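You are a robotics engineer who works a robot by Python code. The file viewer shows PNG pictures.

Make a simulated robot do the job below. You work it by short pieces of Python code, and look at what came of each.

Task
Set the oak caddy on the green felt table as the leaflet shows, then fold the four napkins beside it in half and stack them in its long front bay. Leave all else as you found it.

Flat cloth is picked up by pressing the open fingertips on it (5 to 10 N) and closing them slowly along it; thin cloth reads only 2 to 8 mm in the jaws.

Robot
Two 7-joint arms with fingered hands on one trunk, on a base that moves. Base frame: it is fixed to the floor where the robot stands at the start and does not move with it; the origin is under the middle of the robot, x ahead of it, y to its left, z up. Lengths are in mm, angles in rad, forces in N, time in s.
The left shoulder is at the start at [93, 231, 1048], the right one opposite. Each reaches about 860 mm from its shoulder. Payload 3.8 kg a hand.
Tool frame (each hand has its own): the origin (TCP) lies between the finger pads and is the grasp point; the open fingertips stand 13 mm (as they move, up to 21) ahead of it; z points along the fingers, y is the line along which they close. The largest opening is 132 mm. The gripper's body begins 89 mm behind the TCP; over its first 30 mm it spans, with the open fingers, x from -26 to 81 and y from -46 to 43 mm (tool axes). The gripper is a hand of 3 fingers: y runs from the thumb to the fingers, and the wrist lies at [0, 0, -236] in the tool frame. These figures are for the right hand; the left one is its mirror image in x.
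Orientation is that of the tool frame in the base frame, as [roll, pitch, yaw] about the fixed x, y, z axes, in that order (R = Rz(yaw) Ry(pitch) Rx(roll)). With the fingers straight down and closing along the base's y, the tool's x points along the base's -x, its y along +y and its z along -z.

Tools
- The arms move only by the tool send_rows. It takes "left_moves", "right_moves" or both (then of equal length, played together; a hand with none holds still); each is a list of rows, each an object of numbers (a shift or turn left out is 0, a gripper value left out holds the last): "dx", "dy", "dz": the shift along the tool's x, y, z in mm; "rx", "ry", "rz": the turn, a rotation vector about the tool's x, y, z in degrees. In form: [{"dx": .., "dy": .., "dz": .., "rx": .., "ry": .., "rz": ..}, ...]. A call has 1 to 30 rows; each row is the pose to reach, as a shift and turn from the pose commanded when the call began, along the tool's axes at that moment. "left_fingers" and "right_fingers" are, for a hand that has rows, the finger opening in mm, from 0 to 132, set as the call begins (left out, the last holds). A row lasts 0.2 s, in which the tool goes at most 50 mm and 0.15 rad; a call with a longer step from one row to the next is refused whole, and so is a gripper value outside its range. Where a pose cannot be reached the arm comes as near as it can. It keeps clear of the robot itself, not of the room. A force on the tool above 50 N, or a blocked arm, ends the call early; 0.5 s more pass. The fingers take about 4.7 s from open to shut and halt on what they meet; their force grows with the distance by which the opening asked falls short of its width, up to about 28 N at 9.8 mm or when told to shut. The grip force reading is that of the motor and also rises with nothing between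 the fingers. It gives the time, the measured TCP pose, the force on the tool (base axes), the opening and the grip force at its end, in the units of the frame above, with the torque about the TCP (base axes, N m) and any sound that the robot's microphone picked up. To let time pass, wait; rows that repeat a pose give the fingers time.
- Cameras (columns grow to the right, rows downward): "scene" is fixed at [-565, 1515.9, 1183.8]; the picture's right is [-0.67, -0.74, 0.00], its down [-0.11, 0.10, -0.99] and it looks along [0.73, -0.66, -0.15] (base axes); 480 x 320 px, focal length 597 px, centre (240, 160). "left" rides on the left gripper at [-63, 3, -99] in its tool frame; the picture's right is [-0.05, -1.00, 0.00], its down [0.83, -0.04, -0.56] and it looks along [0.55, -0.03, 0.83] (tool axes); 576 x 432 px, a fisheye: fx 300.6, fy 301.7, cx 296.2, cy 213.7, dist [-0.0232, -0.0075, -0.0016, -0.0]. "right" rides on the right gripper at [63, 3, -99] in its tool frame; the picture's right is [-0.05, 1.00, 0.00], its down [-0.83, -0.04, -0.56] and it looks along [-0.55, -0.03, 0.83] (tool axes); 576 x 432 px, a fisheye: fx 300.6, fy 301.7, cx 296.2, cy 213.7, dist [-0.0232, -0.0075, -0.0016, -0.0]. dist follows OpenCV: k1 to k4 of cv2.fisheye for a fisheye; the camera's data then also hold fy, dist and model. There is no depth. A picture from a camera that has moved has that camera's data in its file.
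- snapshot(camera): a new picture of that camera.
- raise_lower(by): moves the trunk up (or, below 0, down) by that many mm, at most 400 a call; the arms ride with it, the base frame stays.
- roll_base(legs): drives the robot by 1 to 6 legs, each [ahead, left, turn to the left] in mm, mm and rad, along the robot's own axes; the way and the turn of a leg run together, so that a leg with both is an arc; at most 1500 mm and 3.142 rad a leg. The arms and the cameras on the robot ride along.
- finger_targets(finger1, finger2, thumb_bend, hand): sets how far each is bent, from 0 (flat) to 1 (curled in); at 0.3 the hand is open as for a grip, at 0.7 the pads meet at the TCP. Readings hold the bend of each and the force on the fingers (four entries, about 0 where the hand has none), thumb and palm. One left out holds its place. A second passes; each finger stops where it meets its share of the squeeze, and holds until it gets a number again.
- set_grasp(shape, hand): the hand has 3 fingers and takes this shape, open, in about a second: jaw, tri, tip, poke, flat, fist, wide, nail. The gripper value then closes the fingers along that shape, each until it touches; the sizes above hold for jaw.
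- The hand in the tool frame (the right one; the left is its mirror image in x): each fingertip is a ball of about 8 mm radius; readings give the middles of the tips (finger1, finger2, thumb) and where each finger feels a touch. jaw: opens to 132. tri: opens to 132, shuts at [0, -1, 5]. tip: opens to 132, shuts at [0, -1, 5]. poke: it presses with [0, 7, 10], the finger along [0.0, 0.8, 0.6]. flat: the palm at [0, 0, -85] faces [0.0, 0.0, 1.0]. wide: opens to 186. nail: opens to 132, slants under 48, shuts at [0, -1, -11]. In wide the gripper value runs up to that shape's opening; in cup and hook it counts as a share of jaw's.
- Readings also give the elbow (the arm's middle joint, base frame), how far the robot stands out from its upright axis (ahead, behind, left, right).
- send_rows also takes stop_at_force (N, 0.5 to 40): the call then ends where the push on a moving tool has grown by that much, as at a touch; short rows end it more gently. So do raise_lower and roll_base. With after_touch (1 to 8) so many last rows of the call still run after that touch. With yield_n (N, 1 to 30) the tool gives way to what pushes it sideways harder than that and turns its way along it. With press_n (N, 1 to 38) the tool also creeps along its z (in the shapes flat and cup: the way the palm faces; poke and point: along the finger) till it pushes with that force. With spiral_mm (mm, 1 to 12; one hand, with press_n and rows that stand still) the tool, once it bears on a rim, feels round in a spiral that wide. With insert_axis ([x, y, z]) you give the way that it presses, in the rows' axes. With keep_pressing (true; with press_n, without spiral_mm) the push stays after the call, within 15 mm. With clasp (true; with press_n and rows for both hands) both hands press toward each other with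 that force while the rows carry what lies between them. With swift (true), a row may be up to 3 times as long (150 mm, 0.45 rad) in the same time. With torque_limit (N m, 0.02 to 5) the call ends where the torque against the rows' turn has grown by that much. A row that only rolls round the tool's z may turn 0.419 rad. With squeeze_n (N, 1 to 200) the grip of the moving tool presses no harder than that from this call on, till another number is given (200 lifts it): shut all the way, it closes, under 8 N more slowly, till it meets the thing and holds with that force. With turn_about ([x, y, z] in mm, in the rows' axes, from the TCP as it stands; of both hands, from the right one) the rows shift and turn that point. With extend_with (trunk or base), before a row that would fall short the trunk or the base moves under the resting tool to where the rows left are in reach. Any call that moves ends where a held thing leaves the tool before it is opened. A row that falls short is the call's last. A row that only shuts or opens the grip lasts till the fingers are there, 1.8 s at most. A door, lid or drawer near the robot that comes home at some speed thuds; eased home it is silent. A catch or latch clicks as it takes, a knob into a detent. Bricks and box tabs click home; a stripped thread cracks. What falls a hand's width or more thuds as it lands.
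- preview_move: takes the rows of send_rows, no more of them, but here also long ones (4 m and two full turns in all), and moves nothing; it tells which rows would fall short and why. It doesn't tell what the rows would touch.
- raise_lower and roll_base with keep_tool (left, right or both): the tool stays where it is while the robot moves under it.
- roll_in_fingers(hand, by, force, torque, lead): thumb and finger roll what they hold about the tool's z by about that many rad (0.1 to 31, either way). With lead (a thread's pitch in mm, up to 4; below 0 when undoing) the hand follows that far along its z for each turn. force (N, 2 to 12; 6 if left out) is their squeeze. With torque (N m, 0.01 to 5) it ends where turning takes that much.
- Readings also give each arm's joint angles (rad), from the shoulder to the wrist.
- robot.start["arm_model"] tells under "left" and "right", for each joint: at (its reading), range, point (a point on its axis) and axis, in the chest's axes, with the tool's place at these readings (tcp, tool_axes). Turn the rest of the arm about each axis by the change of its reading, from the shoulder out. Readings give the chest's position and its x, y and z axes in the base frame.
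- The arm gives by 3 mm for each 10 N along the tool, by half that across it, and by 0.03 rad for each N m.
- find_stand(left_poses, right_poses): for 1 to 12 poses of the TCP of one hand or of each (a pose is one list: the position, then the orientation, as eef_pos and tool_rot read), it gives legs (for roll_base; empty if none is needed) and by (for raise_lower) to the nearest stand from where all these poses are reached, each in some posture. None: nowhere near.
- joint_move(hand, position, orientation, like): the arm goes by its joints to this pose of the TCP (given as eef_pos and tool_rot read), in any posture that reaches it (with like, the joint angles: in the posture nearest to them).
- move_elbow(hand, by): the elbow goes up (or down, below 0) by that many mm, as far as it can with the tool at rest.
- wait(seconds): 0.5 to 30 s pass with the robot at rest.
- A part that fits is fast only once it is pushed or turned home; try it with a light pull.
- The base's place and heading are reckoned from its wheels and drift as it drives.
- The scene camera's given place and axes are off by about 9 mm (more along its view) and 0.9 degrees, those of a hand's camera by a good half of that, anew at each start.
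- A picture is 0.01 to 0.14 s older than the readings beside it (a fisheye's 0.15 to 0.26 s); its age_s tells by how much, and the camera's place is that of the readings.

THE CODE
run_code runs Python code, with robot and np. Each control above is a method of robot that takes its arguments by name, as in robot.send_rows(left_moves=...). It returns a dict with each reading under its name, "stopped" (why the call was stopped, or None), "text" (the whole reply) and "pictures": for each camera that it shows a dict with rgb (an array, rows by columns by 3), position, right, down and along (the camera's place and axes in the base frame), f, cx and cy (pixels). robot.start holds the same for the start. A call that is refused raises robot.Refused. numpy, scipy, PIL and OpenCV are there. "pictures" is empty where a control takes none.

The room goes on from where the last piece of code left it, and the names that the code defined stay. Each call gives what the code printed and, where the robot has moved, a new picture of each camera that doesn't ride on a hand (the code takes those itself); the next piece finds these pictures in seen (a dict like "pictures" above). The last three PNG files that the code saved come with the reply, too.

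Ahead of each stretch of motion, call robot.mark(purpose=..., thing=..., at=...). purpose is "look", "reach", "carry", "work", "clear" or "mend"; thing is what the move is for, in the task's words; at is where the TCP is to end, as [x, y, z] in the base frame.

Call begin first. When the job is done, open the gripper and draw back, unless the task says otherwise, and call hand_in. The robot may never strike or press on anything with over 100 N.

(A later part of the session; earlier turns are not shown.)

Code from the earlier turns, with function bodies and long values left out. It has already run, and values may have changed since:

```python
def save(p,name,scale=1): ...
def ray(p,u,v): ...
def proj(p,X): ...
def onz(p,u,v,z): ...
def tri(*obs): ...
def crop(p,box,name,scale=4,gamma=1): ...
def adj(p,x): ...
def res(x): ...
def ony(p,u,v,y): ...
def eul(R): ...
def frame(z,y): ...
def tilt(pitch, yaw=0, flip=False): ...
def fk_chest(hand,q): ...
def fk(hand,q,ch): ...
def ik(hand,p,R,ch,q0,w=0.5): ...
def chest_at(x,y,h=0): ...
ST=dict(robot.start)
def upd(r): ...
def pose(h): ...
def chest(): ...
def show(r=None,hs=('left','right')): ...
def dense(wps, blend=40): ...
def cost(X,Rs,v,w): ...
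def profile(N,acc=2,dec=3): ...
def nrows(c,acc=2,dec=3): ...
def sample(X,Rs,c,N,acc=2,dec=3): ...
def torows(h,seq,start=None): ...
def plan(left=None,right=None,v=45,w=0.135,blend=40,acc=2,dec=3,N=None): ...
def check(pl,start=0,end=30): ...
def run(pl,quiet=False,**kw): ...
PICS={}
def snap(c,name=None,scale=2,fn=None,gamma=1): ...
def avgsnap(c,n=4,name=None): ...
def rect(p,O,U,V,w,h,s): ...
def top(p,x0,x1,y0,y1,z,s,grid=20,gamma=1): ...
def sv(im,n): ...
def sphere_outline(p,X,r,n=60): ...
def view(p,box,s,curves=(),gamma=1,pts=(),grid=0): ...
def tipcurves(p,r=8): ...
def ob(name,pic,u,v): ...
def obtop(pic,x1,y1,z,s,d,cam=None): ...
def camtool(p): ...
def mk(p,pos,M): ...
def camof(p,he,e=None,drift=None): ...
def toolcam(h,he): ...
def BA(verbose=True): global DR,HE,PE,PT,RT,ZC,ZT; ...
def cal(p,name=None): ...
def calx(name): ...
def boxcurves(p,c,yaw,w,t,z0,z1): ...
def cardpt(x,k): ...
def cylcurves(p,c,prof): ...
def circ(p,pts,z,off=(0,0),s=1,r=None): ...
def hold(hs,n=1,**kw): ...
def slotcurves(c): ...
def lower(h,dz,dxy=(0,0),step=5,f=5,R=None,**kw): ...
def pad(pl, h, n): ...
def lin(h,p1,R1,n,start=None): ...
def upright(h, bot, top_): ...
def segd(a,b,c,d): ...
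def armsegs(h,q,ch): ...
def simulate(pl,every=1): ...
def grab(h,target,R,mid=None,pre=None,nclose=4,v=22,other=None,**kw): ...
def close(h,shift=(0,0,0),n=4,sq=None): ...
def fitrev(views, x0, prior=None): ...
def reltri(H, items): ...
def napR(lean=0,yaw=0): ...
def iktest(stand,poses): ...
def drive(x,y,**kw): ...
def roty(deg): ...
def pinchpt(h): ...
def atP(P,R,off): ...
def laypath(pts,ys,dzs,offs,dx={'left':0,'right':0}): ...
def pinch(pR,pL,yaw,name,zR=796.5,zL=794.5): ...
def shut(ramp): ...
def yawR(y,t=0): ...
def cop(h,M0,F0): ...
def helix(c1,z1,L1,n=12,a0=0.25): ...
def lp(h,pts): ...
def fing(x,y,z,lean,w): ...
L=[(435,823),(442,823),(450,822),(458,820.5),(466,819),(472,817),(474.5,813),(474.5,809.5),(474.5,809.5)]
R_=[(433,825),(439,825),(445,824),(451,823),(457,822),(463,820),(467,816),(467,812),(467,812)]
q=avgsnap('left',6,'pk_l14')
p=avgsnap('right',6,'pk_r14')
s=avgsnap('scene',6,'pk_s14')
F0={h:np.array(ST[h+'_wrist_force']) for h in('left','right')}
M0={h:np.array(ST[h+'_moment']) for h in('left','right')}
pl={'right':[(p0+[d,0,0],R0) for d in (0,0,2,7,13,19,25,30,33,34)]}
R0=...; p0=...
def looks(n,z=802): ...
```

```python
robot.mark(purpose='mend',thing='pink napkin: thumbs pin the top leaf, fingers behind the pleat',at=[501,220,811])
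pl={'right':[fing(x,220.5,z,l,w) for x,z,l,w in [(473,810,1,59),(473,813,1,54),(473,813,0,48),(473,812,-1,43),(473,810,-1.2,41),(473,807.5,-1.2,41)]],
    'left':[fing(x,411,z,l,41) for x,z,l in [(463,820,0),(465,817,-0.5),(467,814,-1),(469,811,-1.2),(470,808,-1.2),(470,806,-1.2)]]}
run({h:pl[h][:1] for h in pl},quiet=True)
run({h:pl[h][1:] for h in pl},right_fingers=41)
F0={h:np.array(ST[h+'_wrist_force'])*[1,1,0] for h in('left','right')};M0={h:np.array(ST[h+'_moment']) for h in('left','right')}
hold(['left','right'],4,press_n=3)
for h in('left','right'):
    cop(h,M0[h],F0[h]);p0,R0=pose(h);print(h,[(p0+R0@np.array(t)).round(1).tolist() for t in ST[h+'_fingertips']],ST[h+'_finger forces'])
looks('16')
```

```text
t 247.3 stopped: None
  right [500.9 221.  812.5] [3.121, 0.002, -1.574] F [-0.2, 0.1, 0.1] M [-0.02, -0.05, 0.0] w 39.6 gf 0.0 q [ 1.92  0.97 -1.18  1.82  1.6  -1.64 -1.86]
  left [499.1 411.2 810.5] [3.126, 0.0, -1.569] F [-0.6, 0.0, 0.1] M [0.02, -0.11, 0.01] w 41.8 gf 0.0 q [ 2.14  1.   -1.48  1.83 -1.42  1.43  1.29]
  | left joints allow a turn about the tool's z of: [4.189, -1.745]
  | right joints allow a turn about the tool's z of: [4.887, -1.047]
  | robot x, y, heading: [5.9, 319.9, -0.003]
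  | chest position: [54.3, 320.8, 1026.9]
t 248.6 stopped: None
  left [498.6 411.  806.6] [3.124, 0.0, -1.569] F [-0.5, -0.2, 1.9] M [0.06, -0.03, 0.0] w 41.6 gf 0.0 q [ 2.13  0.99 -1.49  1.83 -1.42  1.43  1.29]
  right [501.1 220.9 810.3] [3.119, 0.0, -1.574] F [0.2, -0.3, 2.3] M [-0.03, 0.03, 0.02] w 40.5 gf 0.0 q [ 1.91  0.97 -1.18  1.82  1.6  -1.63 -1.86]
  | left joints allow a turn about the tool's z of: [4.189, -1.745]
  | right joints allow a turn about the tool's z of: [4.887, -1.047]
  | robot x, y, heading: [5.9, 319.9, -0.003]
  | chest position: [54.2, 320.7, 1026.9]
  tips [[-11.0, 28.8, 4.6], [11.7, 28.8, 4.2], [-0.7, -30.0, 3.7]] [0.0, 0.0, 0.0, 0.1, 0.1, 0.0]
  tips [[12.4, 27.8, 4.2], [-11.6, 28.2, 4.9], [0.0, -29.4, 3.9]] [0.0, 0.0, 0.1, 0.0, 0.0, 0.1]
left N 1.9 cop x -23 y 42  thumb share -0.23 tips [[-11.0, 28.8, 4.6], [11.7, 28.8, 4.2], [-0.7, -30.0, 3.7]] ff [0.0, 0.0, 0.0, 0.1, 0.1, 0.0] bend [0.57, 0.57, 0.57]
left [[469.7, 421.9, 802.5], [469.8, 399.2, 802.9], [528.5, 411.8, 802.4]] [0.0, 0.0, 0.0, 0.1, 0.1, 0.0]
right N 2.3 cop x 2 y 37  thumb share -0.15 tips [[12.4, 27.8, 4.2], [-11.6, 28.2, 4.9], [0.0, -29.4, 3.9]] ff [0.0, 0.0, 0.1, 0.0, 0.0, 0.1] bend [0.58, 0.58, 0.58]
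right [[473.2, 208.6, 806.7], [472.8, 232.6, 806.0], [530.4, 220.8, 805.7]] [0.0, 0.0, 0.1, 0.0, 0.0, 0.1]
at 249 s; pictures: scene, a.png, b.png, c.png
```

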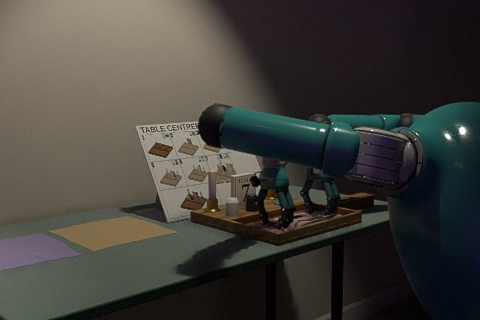

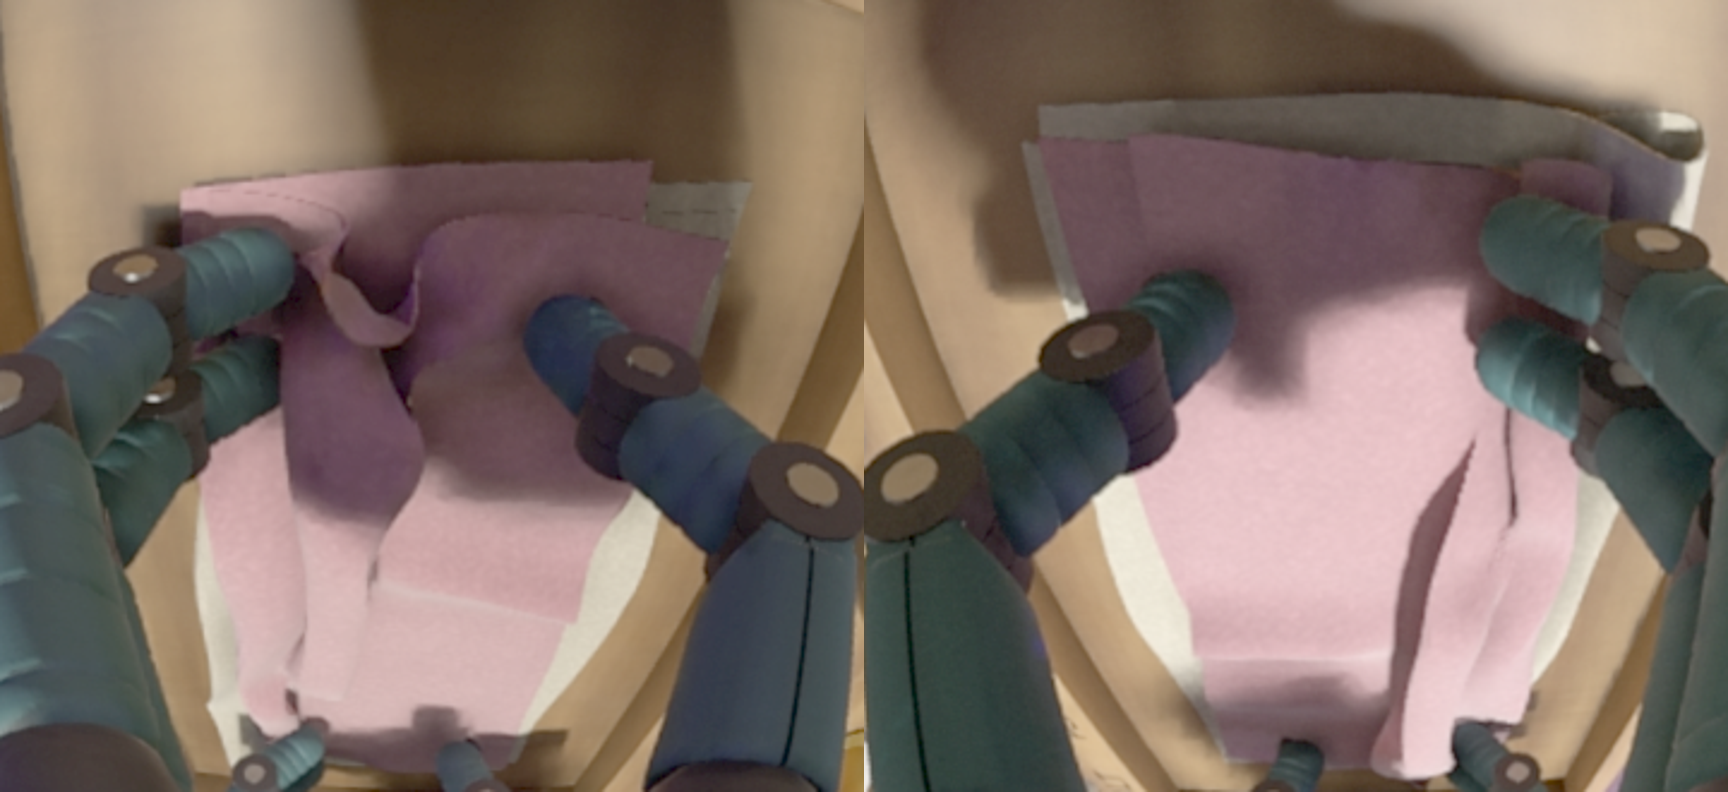

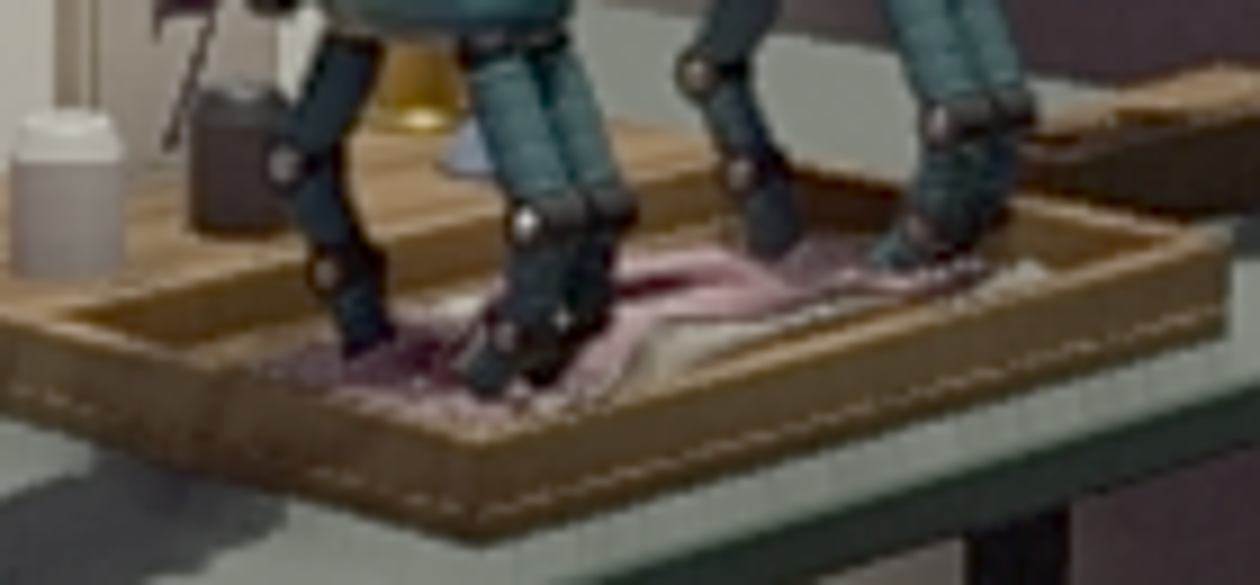

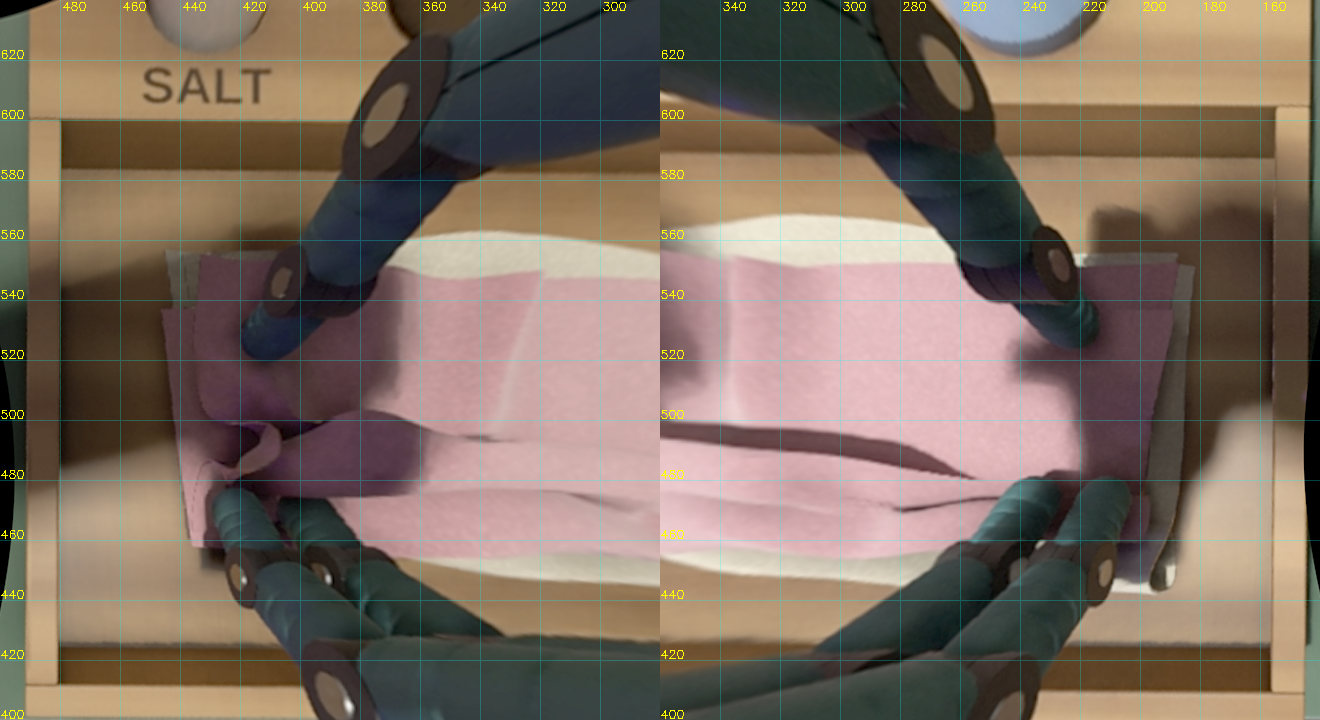

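```python
pl={}
for h in('left','right'):
    p0,R0=pose(h);pl[h]=[(p0,roty(a)@R0) for a in (1.0,1.5,1.5,1.5)]
run(pl,press_n=3.5)
for h in('left','right'):
    cop(h,M0[h],F0[h]);p0,R0=pose(h);print(h,[(p0+R0@np.array(t)).round(1).tolist() for t in ST[h+'_fingertips']],ST[h+'_finger forces'])
```

```text
t 249.6 stopped: None
  left [498.7 410.9 806.5] [3.098, -0.002, -1.569] F [-0.2, 0.3, 4.3] M [0.05, -0.18, 0.0] w 41.4 gf 0.1 q [ 2.13  0.99 -1.48  1.8  -1.4   1.44  1.27]
  right [500.5 221.  809.6] [3.098, 0.0, -1.572] F [0.7, -0.5, 4.8] M [-0.02, -0.05, 0.01] w 41.1 gf 0.0 q [ 1.91  0.96 -1.18  1.8   1.62 -1.64 -1.87]
  | left joints allow a turn about the tool's z of: [4.189, -1.745]
  | right joints allow a turn about the tool's z of: [4.887, -1.047]
  | robot x, y, heading: [5.9, 319.9, -0.003]
  | chest position: [54.0, 320.8, 1027.0]
left N 4.3 cop x -6 y -16  thumb share 0.75 tips [[-12.0, 28.8, 5.8], [11.7, 28.8, 4.2], [-0.7, -30.0, 3.7]] ff [0.0, 0.0, 0.0, 0.0, 0.0, 0.0] bend [0.57, 0.57, 0.57]
left [[469.7, 422.8, 801.9], [469.8, 399.1, 803.6], [528.5, 411.6, 801.5]] [0.0, 0.0, 0.0, 0.0, 0.0, 0.0]
right N 4.8 cop x -2 y 2  thumb share 0.46 tips [[12.4, 27.8, 4.2], [-11.6, 28.2, 4.9], [0.2, -29.2, 3.5]] ff [0.0, 0.1, 0.0, 0.0, 0.0, 0.0] bend [0.58, 0.58, 0.57]
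right [[472.5, 208.6, 806.6], [472.1, 232.6, 805.9], [529.5, 220.8, 804.8]] [0.0, 0.1, 0.0, 0.0, 0.0, 0.0]
at 250 s; pictures: scene
```

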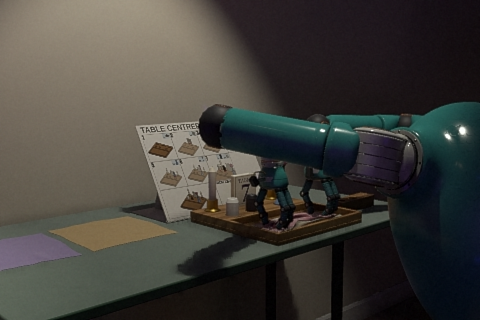

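```python
robot.mark(purpose='mend',thing='pink napkin: roll the pleat out while the thumbs pin it',at=[483,221,810])
pl={}
for h,back in(('left',1.15),('right',0.7)):
    p0,R0=pose(h);pl[h]=[]
    for i in range(8):
        d=min(34,5.6*(i+1));k=(1-58/(58+d))/(1-58/92)
        pl[h].append((p0+[-d/2,0,0],roty(-back*k)@R0))
run(pl,press_n=4,left_fingers=75,right_fingers=75)
for h in('left','right'):
    cop(h,M0[h],F0[h]);p0,R0=pose(h);print(h,[(p0+R0@np.array(t)).round(1).tolist() for t in ST[h+'_fingertips']],ST[h+'_finger forces'])
looks('17')
```

```text
t 251.7 stopped: None
  left [482.4 411.  805.2] [3.124, 0.0, -1.569] F [0.6, -0.2, 4.1] M [0.03, -0.35, 0.0] w 73.9 gf 0.0 q [ 2.13  1.01 -1.48  1.9  -1.43  1.42  1.34]
  right [484.6 221.4 808.8] [3.112, 0.002, -1.576] F [1.0, 0.0, 4.7] M [0.0, -0.28, 0.0] w 70.2 gf 4.1 q [ 1.9   0.98 -1.17  1.88  1.61 -1.64 -1.81]
  | left joints allow a turn about the tool's z of: [4.363, -1.745]
  | right joints allow a turn about the tool's z of: [4.712, -1.047]
  | robot x, y, heading: [5.9, 319.9, -0.003]
  | chest position: [54.0, 320.8, 1026.9]
left N 4.1 cop x -3 y -55  thumb share 1.11 tips [[-13.0, 45.3, 5.3], [11.3, 44.4, 4.8], [0.3, -45.2, 3.8]] ff [0.0, 0.0, 0.0, 0.0, 0.0, 0.0] bend [0.47, 0.47, 0.48]
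left [[437.0, 423.9, 800.7], [437.9, 399.6, 801.2], [527.5, 410.8, 800.6]] [0.0, 0.0, 0.0, 0.0, 0.0, 0.0]
right N 4.7 cop x -5 y -46  thumb share 1.01 tips [[12.3, 41.9, 5.2], [-12.2, 43.4, 5.3], [-0.4, -45.1, 3.7]] ff [0.0, 0.0, 0.0, 0.1, 0.0, 0.0] bend [0.49, 0.49, 0.48]
right [[442.5, 209.3, 804.8], [441.1, 233.8, 804.8], [529.6, 221.6, 803.8]] [0.0, 0.0, 0.0, 0.1, 0.0, 0.0]
at 252 s; pictures: scene, a.png, b.png, c.png
```

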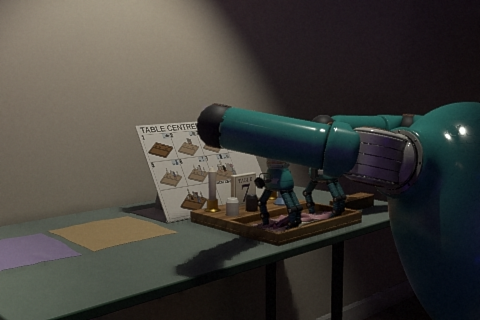

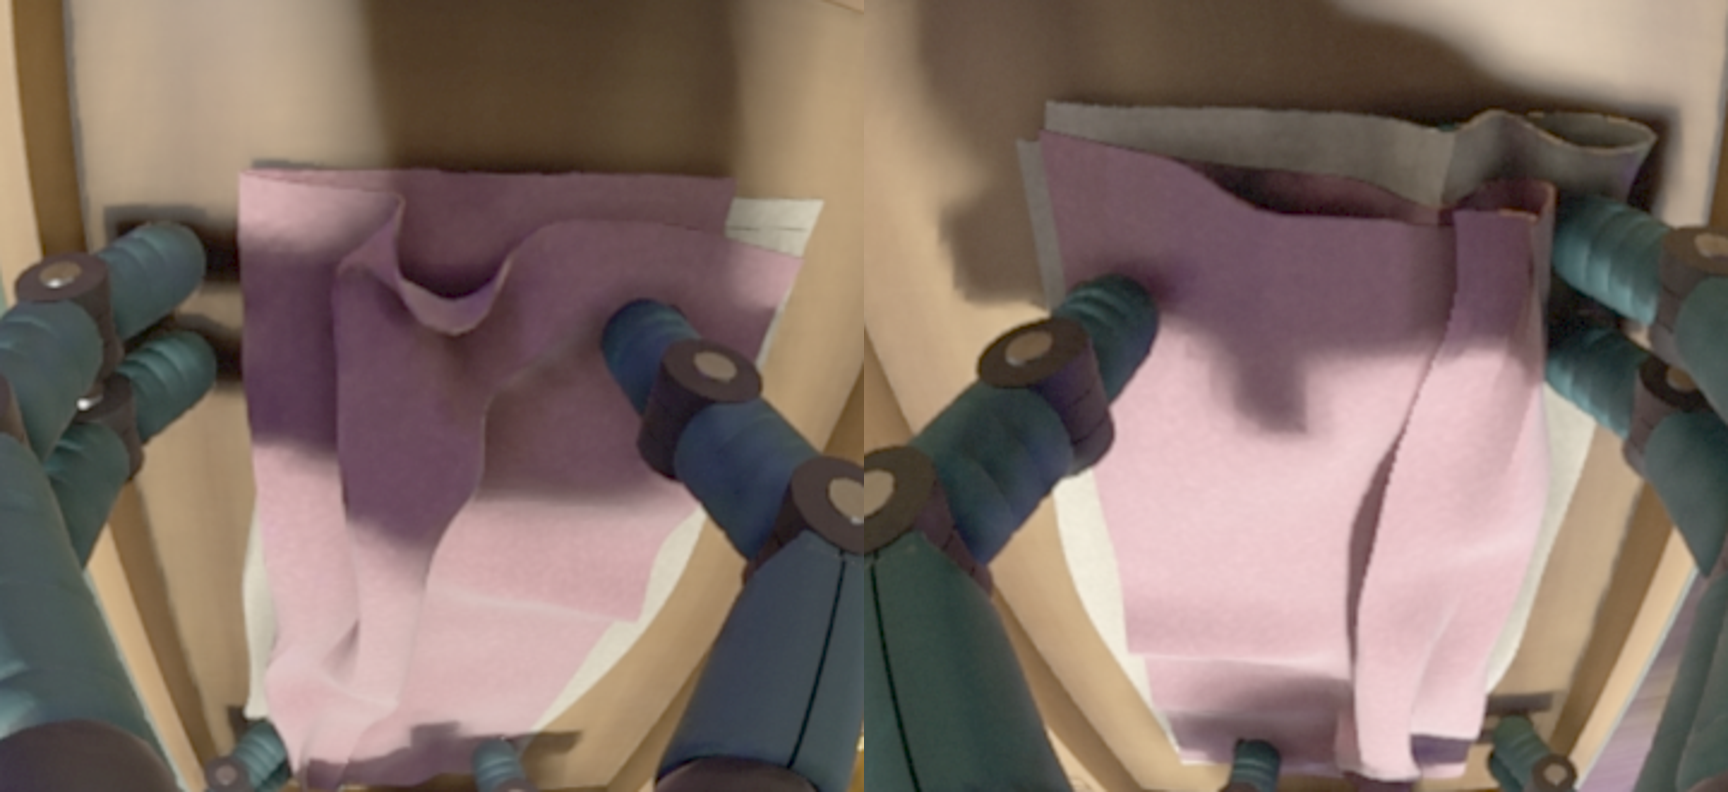

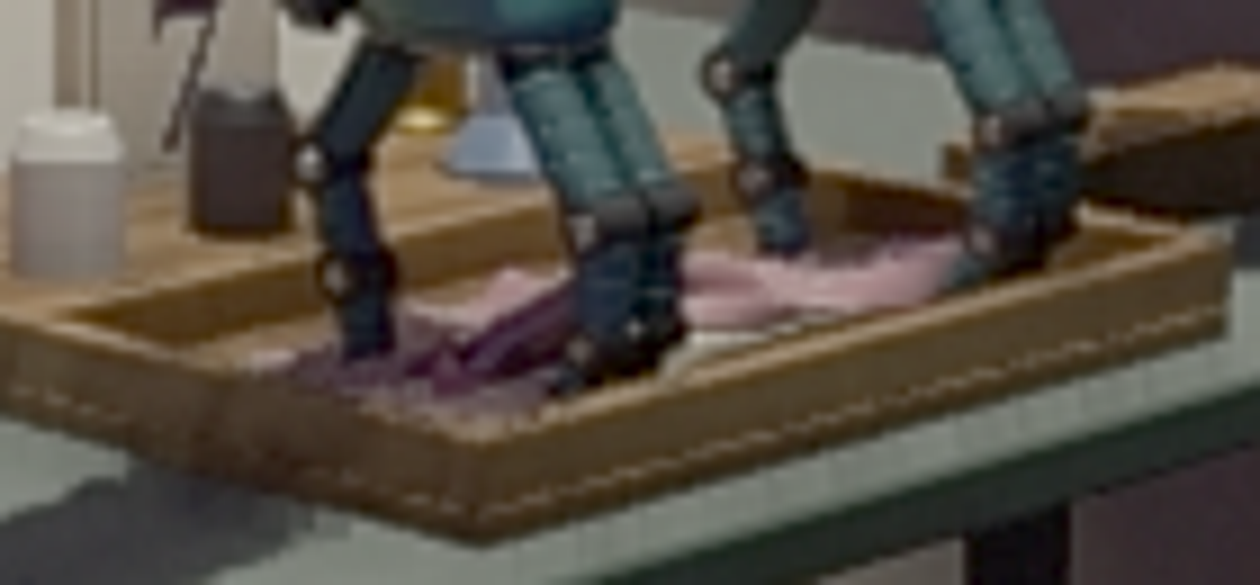

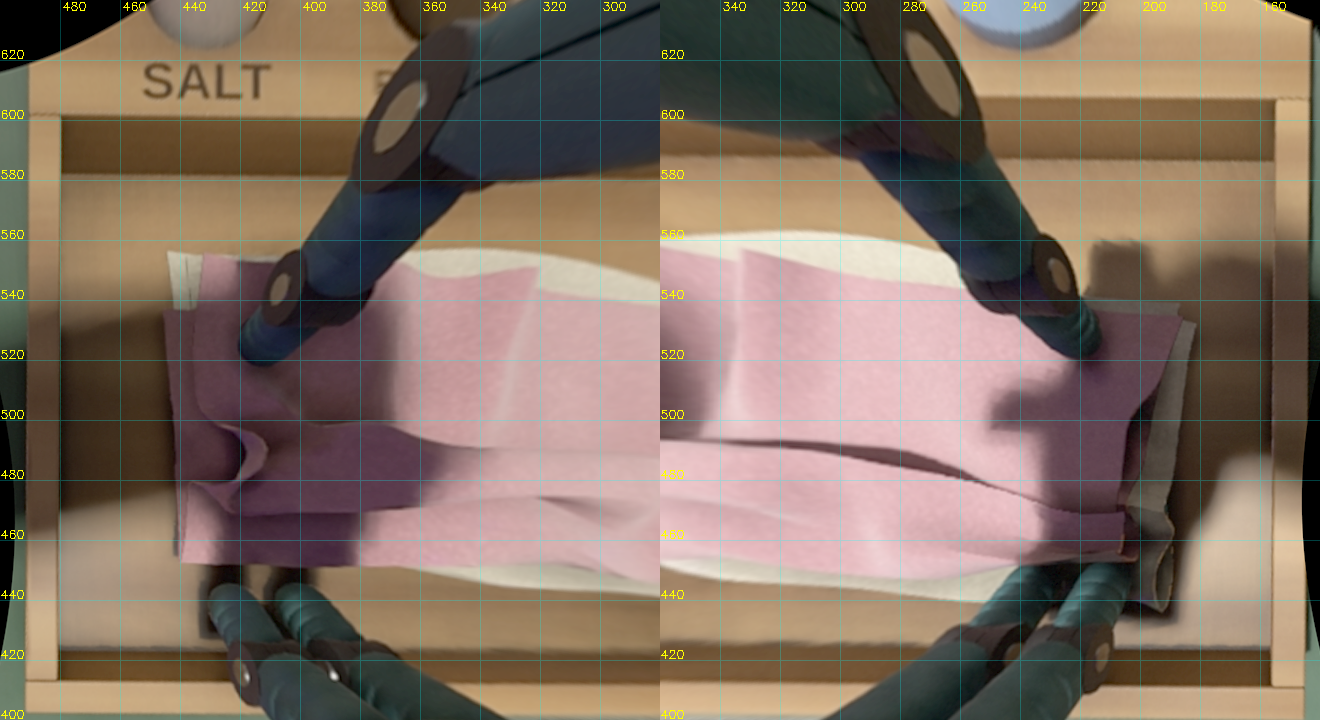

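```python
robot.mark(purpose='mend',thing='pink napkin: open tips up to the height of its ridge',at=[478,232,836])
pl=plan(left=[([482,411,822],napR(0)),([486,408,834],napR(0))],right=[([483,221,826],napR(0)),([478,228,838],napR(0))],v=12,blend=6)
run(pl)
looks('18',808)
```

```text
t 254.0 stopped: None
  left [485.2 407.9 831.9] [3.131, -0.007, -1.579] F [-0.6, -0.1, 0.0] M [0.02, -0.1, 0.0] w 74.6 gf 0.0 q [ 2.17  1.02 -1.45  1.88 -1.39  1.46  1.32]
  right [477.  227.8 836. ] [3.131, -0.002, -1.566] F [-0.4, 0.0, 0.0] M [0.01, -0.06, 0.01] w 73.7 gf 0.0 q [ 1.95  0.98 -1.14  1.91  1.64 -1.68 -1.77]
  | left joints allow a turn about the tool's z of: [4.363, -1.745]
  | right joints allow a turn about the tool's z of: [4.712, -1.222]
  | robot x, y, heading: [5.9, 319.9, -0.003]
  | chest position: [54.3, 320.7, 1026.9]
at 254 s; pictures: scene, a.png, b.png, c.png
```

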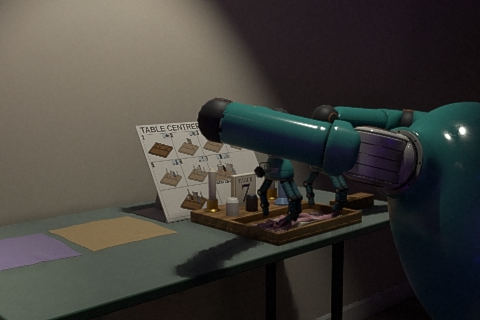

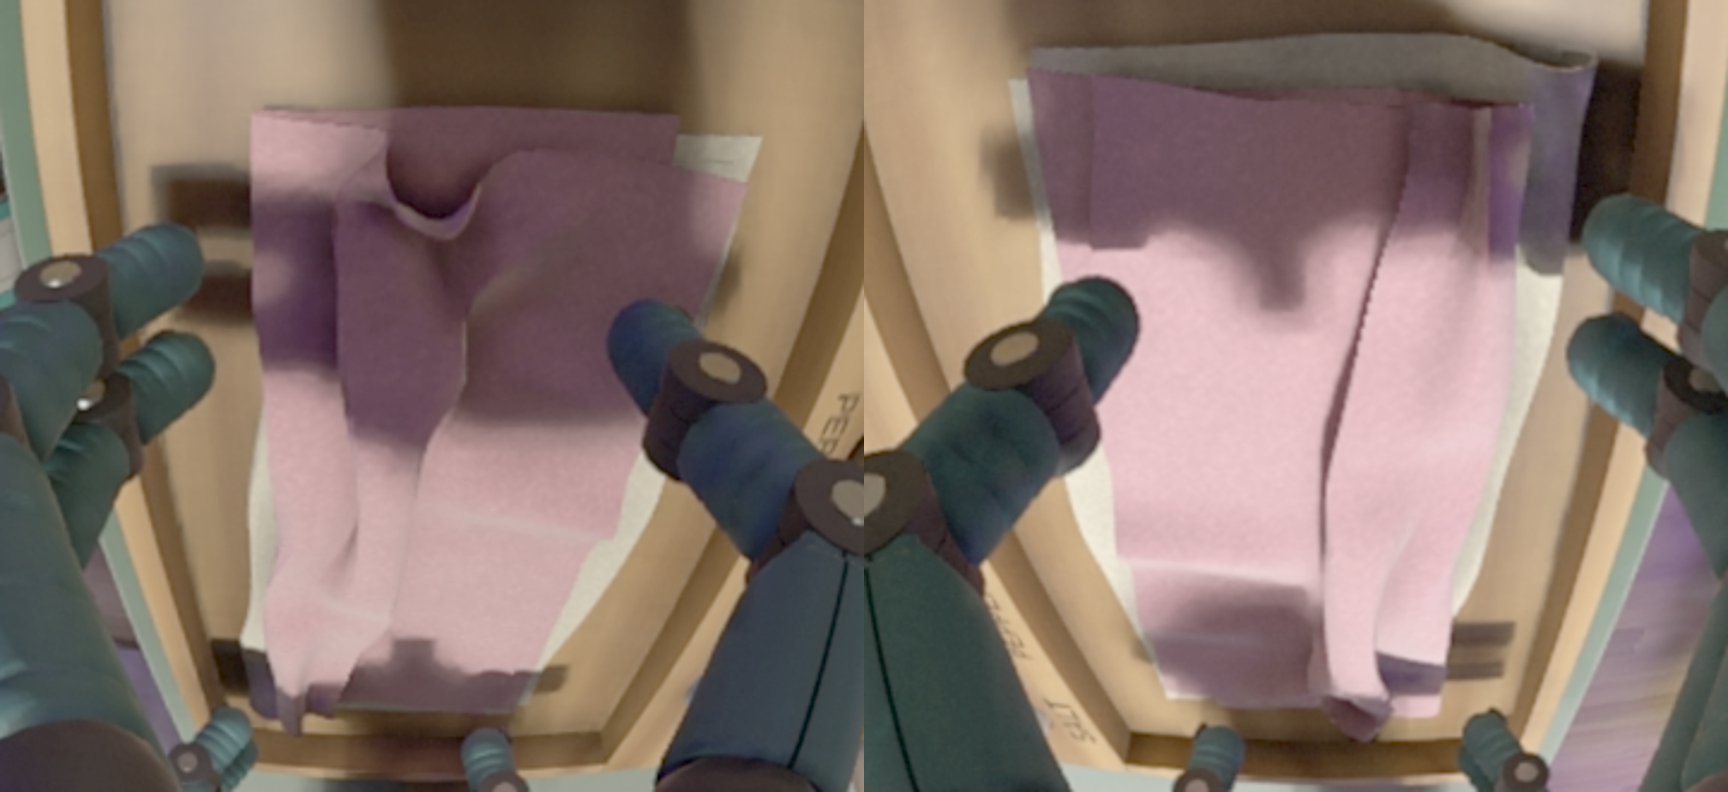

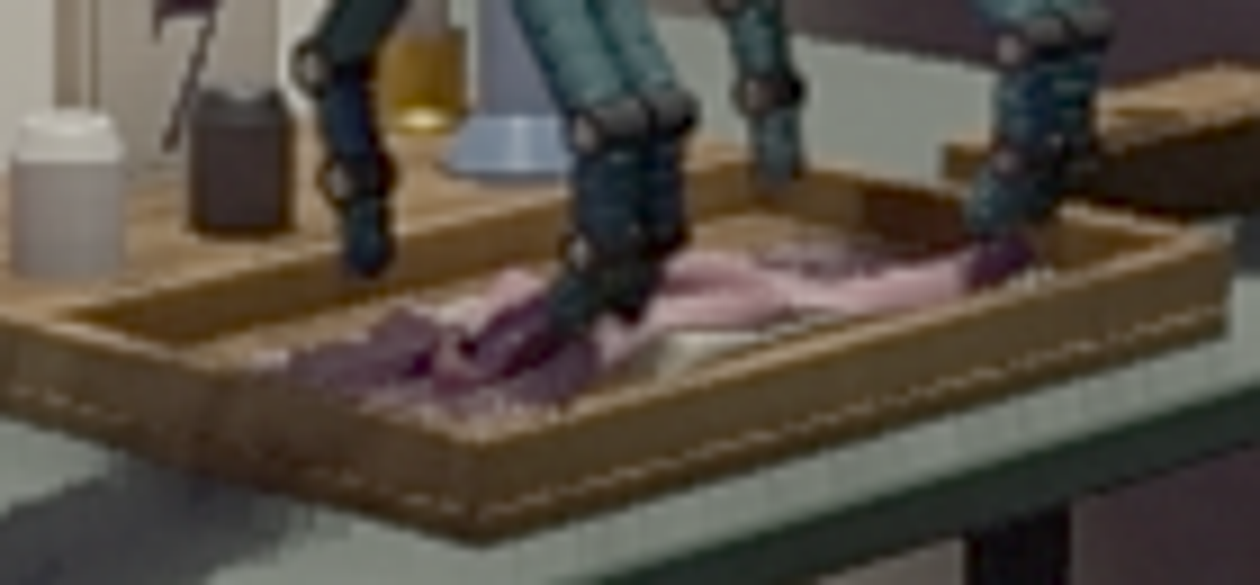

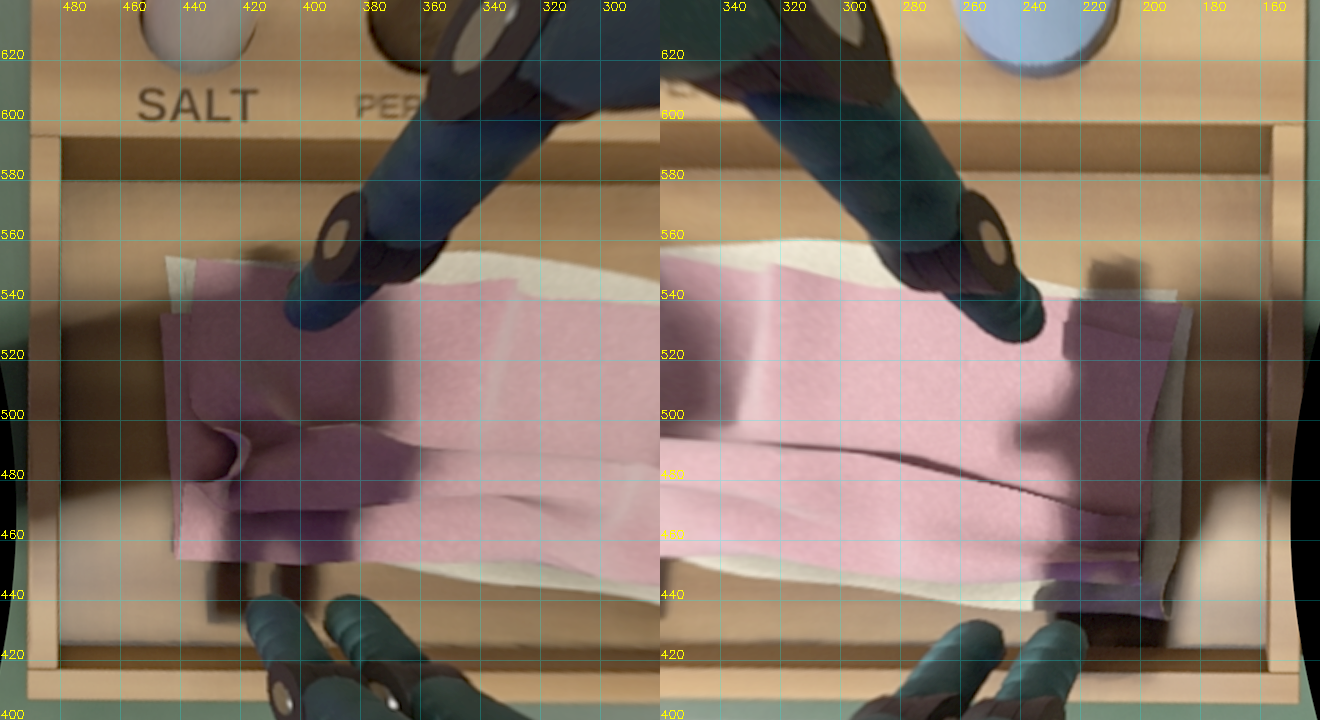

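```python
q=cal(PICS['l18']);p=cal(PICS['r18']);s=camof(PICS['s18'],HE['scene'],None,DR)
print('L apex',tri((q,313.3,169.2),(p,297.5,378.3)))
print('R spike',tri((q,252,376),(p,348.8,115.8)))
print('L top corner',tri((q,130+748/2.4,70+182/2.4),(p,90+(1185-864)/2.4,70+706/2.4)))
print('ripple end',tri((q,130+613/2.4,70+540/2.4),(p,90+(1118-864)/2.4,70+557/2.4)))
print('L fold corner',tri((q,130+250/2.4,70+113/2.4),(p,90+(1440-864)/2.4,70+715/2.4)))
sv(view(PICS['l18'],(215,290,325,390),10,gamma=0.55),'a.png');sv(view(PICS['r18'],(280,70,410,230),7,gamma=0.5),'b.png')
sv(np.hstack([view(PICS['l18'],(220,100,370,270),5,gamma=0.5),view(PICS['r18'],(250,300,350,400),8.5,gamma=0.55)]),'c.png')
```

```text
L apex (array([487.28, 421.96, 818.6 ]), [2.5, 2.5])
R spike (array([451.59, 200.57, 810.1 ]), [2.9, 2.9])
L top corner (array([558.05, 432.35, 800.14]), [0.1, 0.1])
ripple end (array([550.72, 323.93, 805.93]), [2.2, 2.2])
L fold corner (array([452.67, 439.47, 800.24]), [0.9, 0.9])
at 254 s; pictures: a.png, b.png, c.png
```

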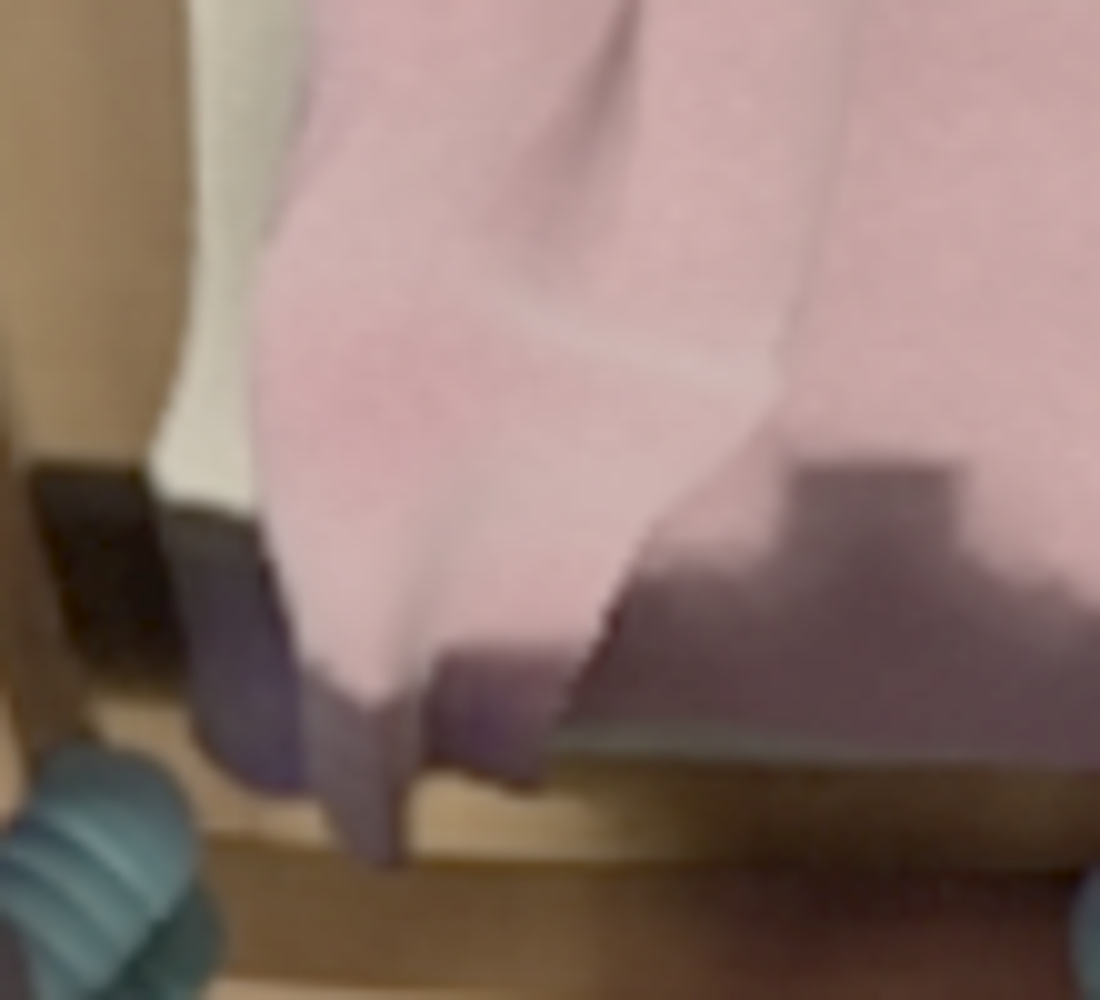

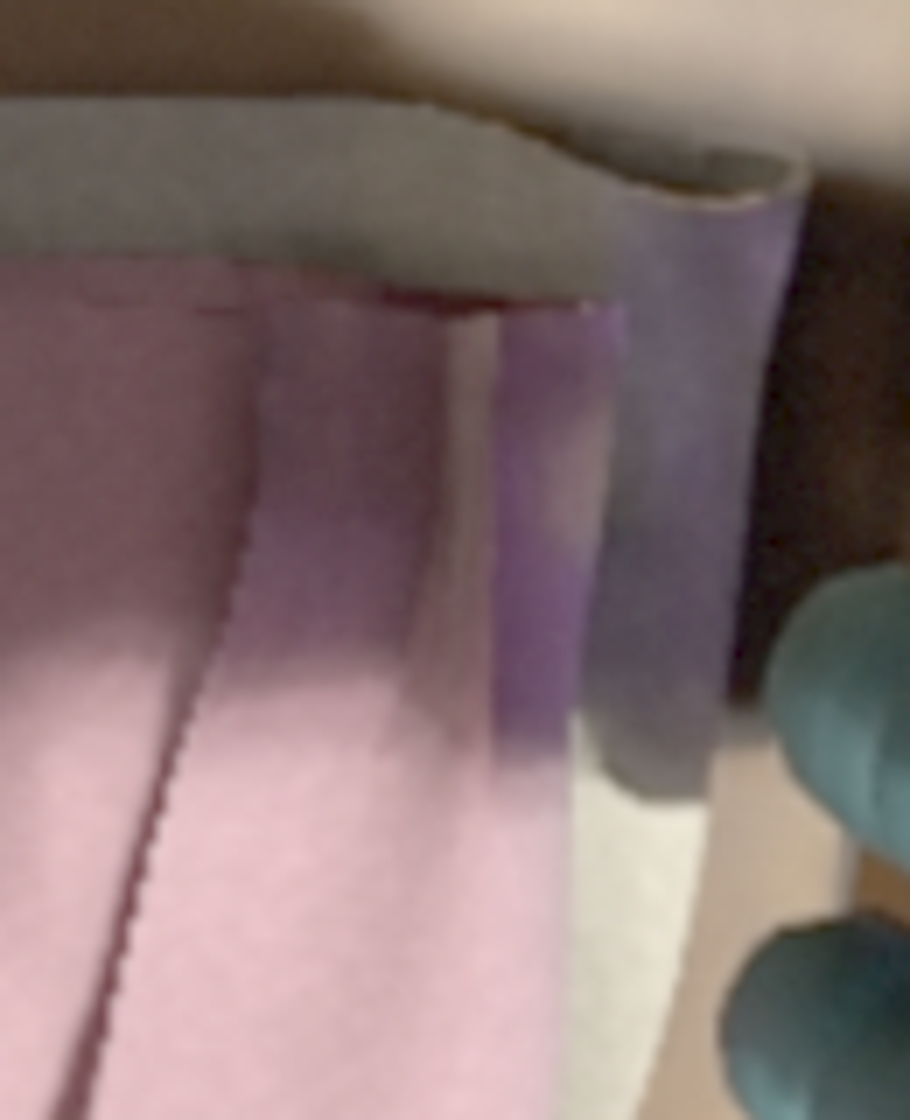

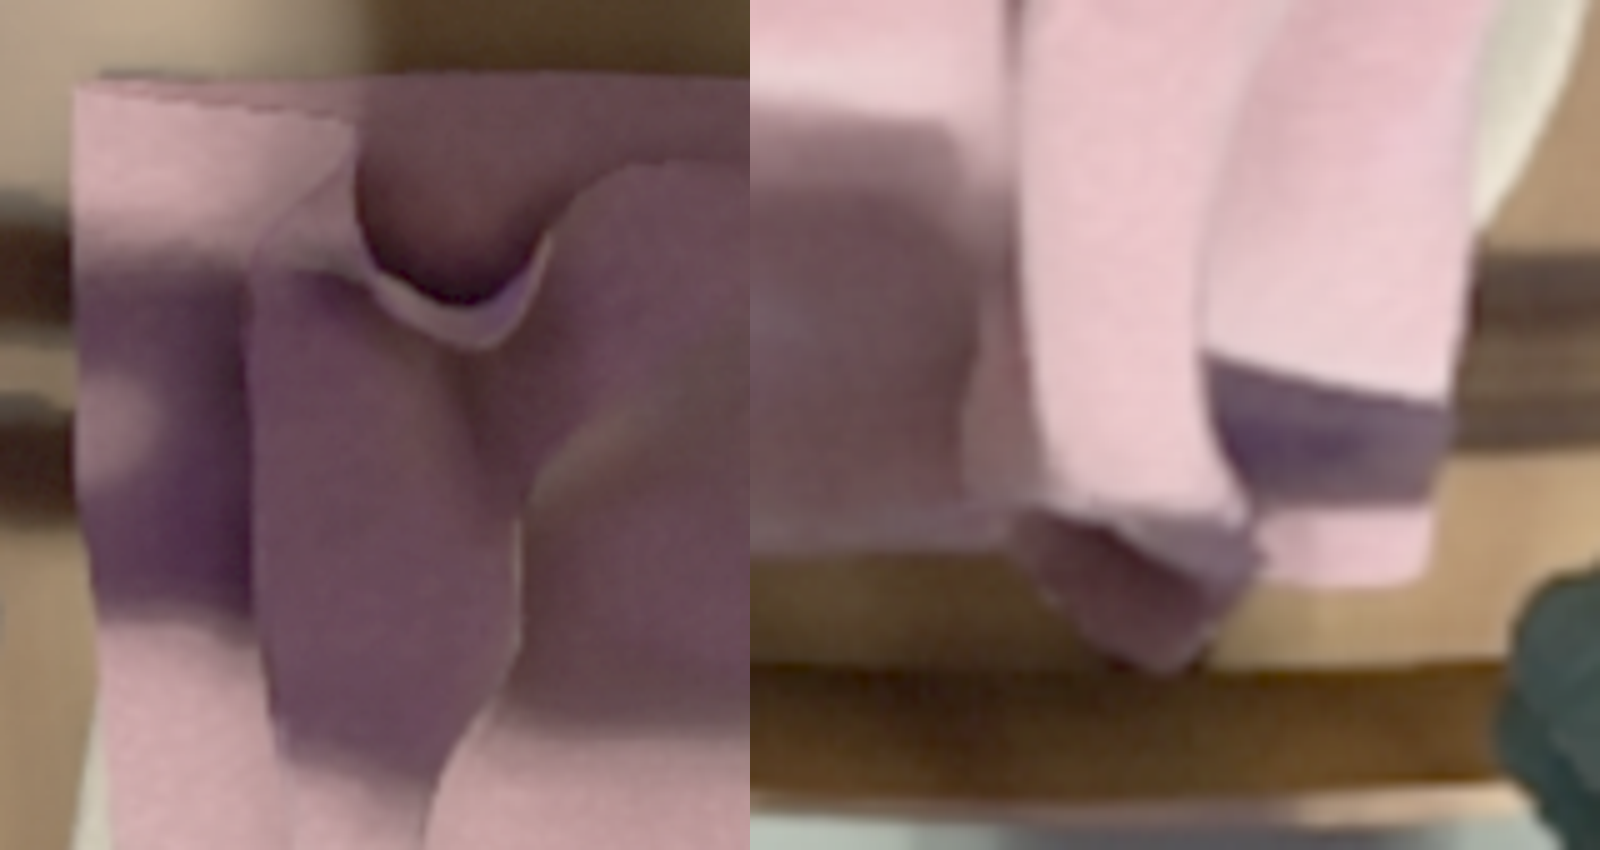

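```python
s10=avgsnap('scene',12,'s18');s=camof(PICS['s18'],HE['scene'],None,DR)
# ridge front edge in right cam (pixels from the 2.4x view)
E=[(1410,125),(1400,200),(1383,260),(1365,320),(1345,380),(1330,440),(1324,500),(1324,560),(1325,620),(1330,690)]
E=[(90+(u-864)/2.4,70+v/2.4) for u,v in E]
cur=[]
for k,z in enumerate((805,815,825)):
    X=np.array([onz(p,u,v,z) for u,v in E]);print(z,X[:,:2].round().tolist())
    cur.append((np.array([proj(s,x) for x in X]).reshape(-1,2),k))
# bay walls as a check of the scene camera
wall=np.array([[420,481,812.3],[420,158,812.3],[595,158,812.3],[595,481,812.3],[420,481,812.3]])
cur.append((np.array([proj(s,x) for x in wall]).reshape(-1,2),3))
a=view(PICS['s18'],(245,195,365,245),12,gamma=0.6);b=view(PICS['s18'],(245,195,365,245),12,cur,gamma=0.6)
sv(np.vstack([a,b]),'a.png')
```

```text
805 [[468.0, 205.0], [470.0, 220.0], [473.0, 233.0], [478.0, 247.0], [483.0, 263.0], [487.0, 280.0], [490.0, 301.0], [492.0, 326.0], [494.0, 357.0], [496.0, 405.0]]
815 [[468.0, 202.0], [470.0, 216.0], [474.0, 228.0], [477.0, 241.0], [482.0, 255.0], [486.0, 271.0], [489.0, 291.0], [491.0, 314.0], [493.0, 342.0], [494.0, 386.0]]
825 [[469.0, 199.0], [471.0, 211.0], [474.0, 222.0], [477.0, 234.0], [482.0, 248.0], [485.0, 263.0], [488.0, 280.0], [489.0, 301.0], [491.0, 327.0], [493.0, 368.0]]
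at 254 s; pictures: a.png
```

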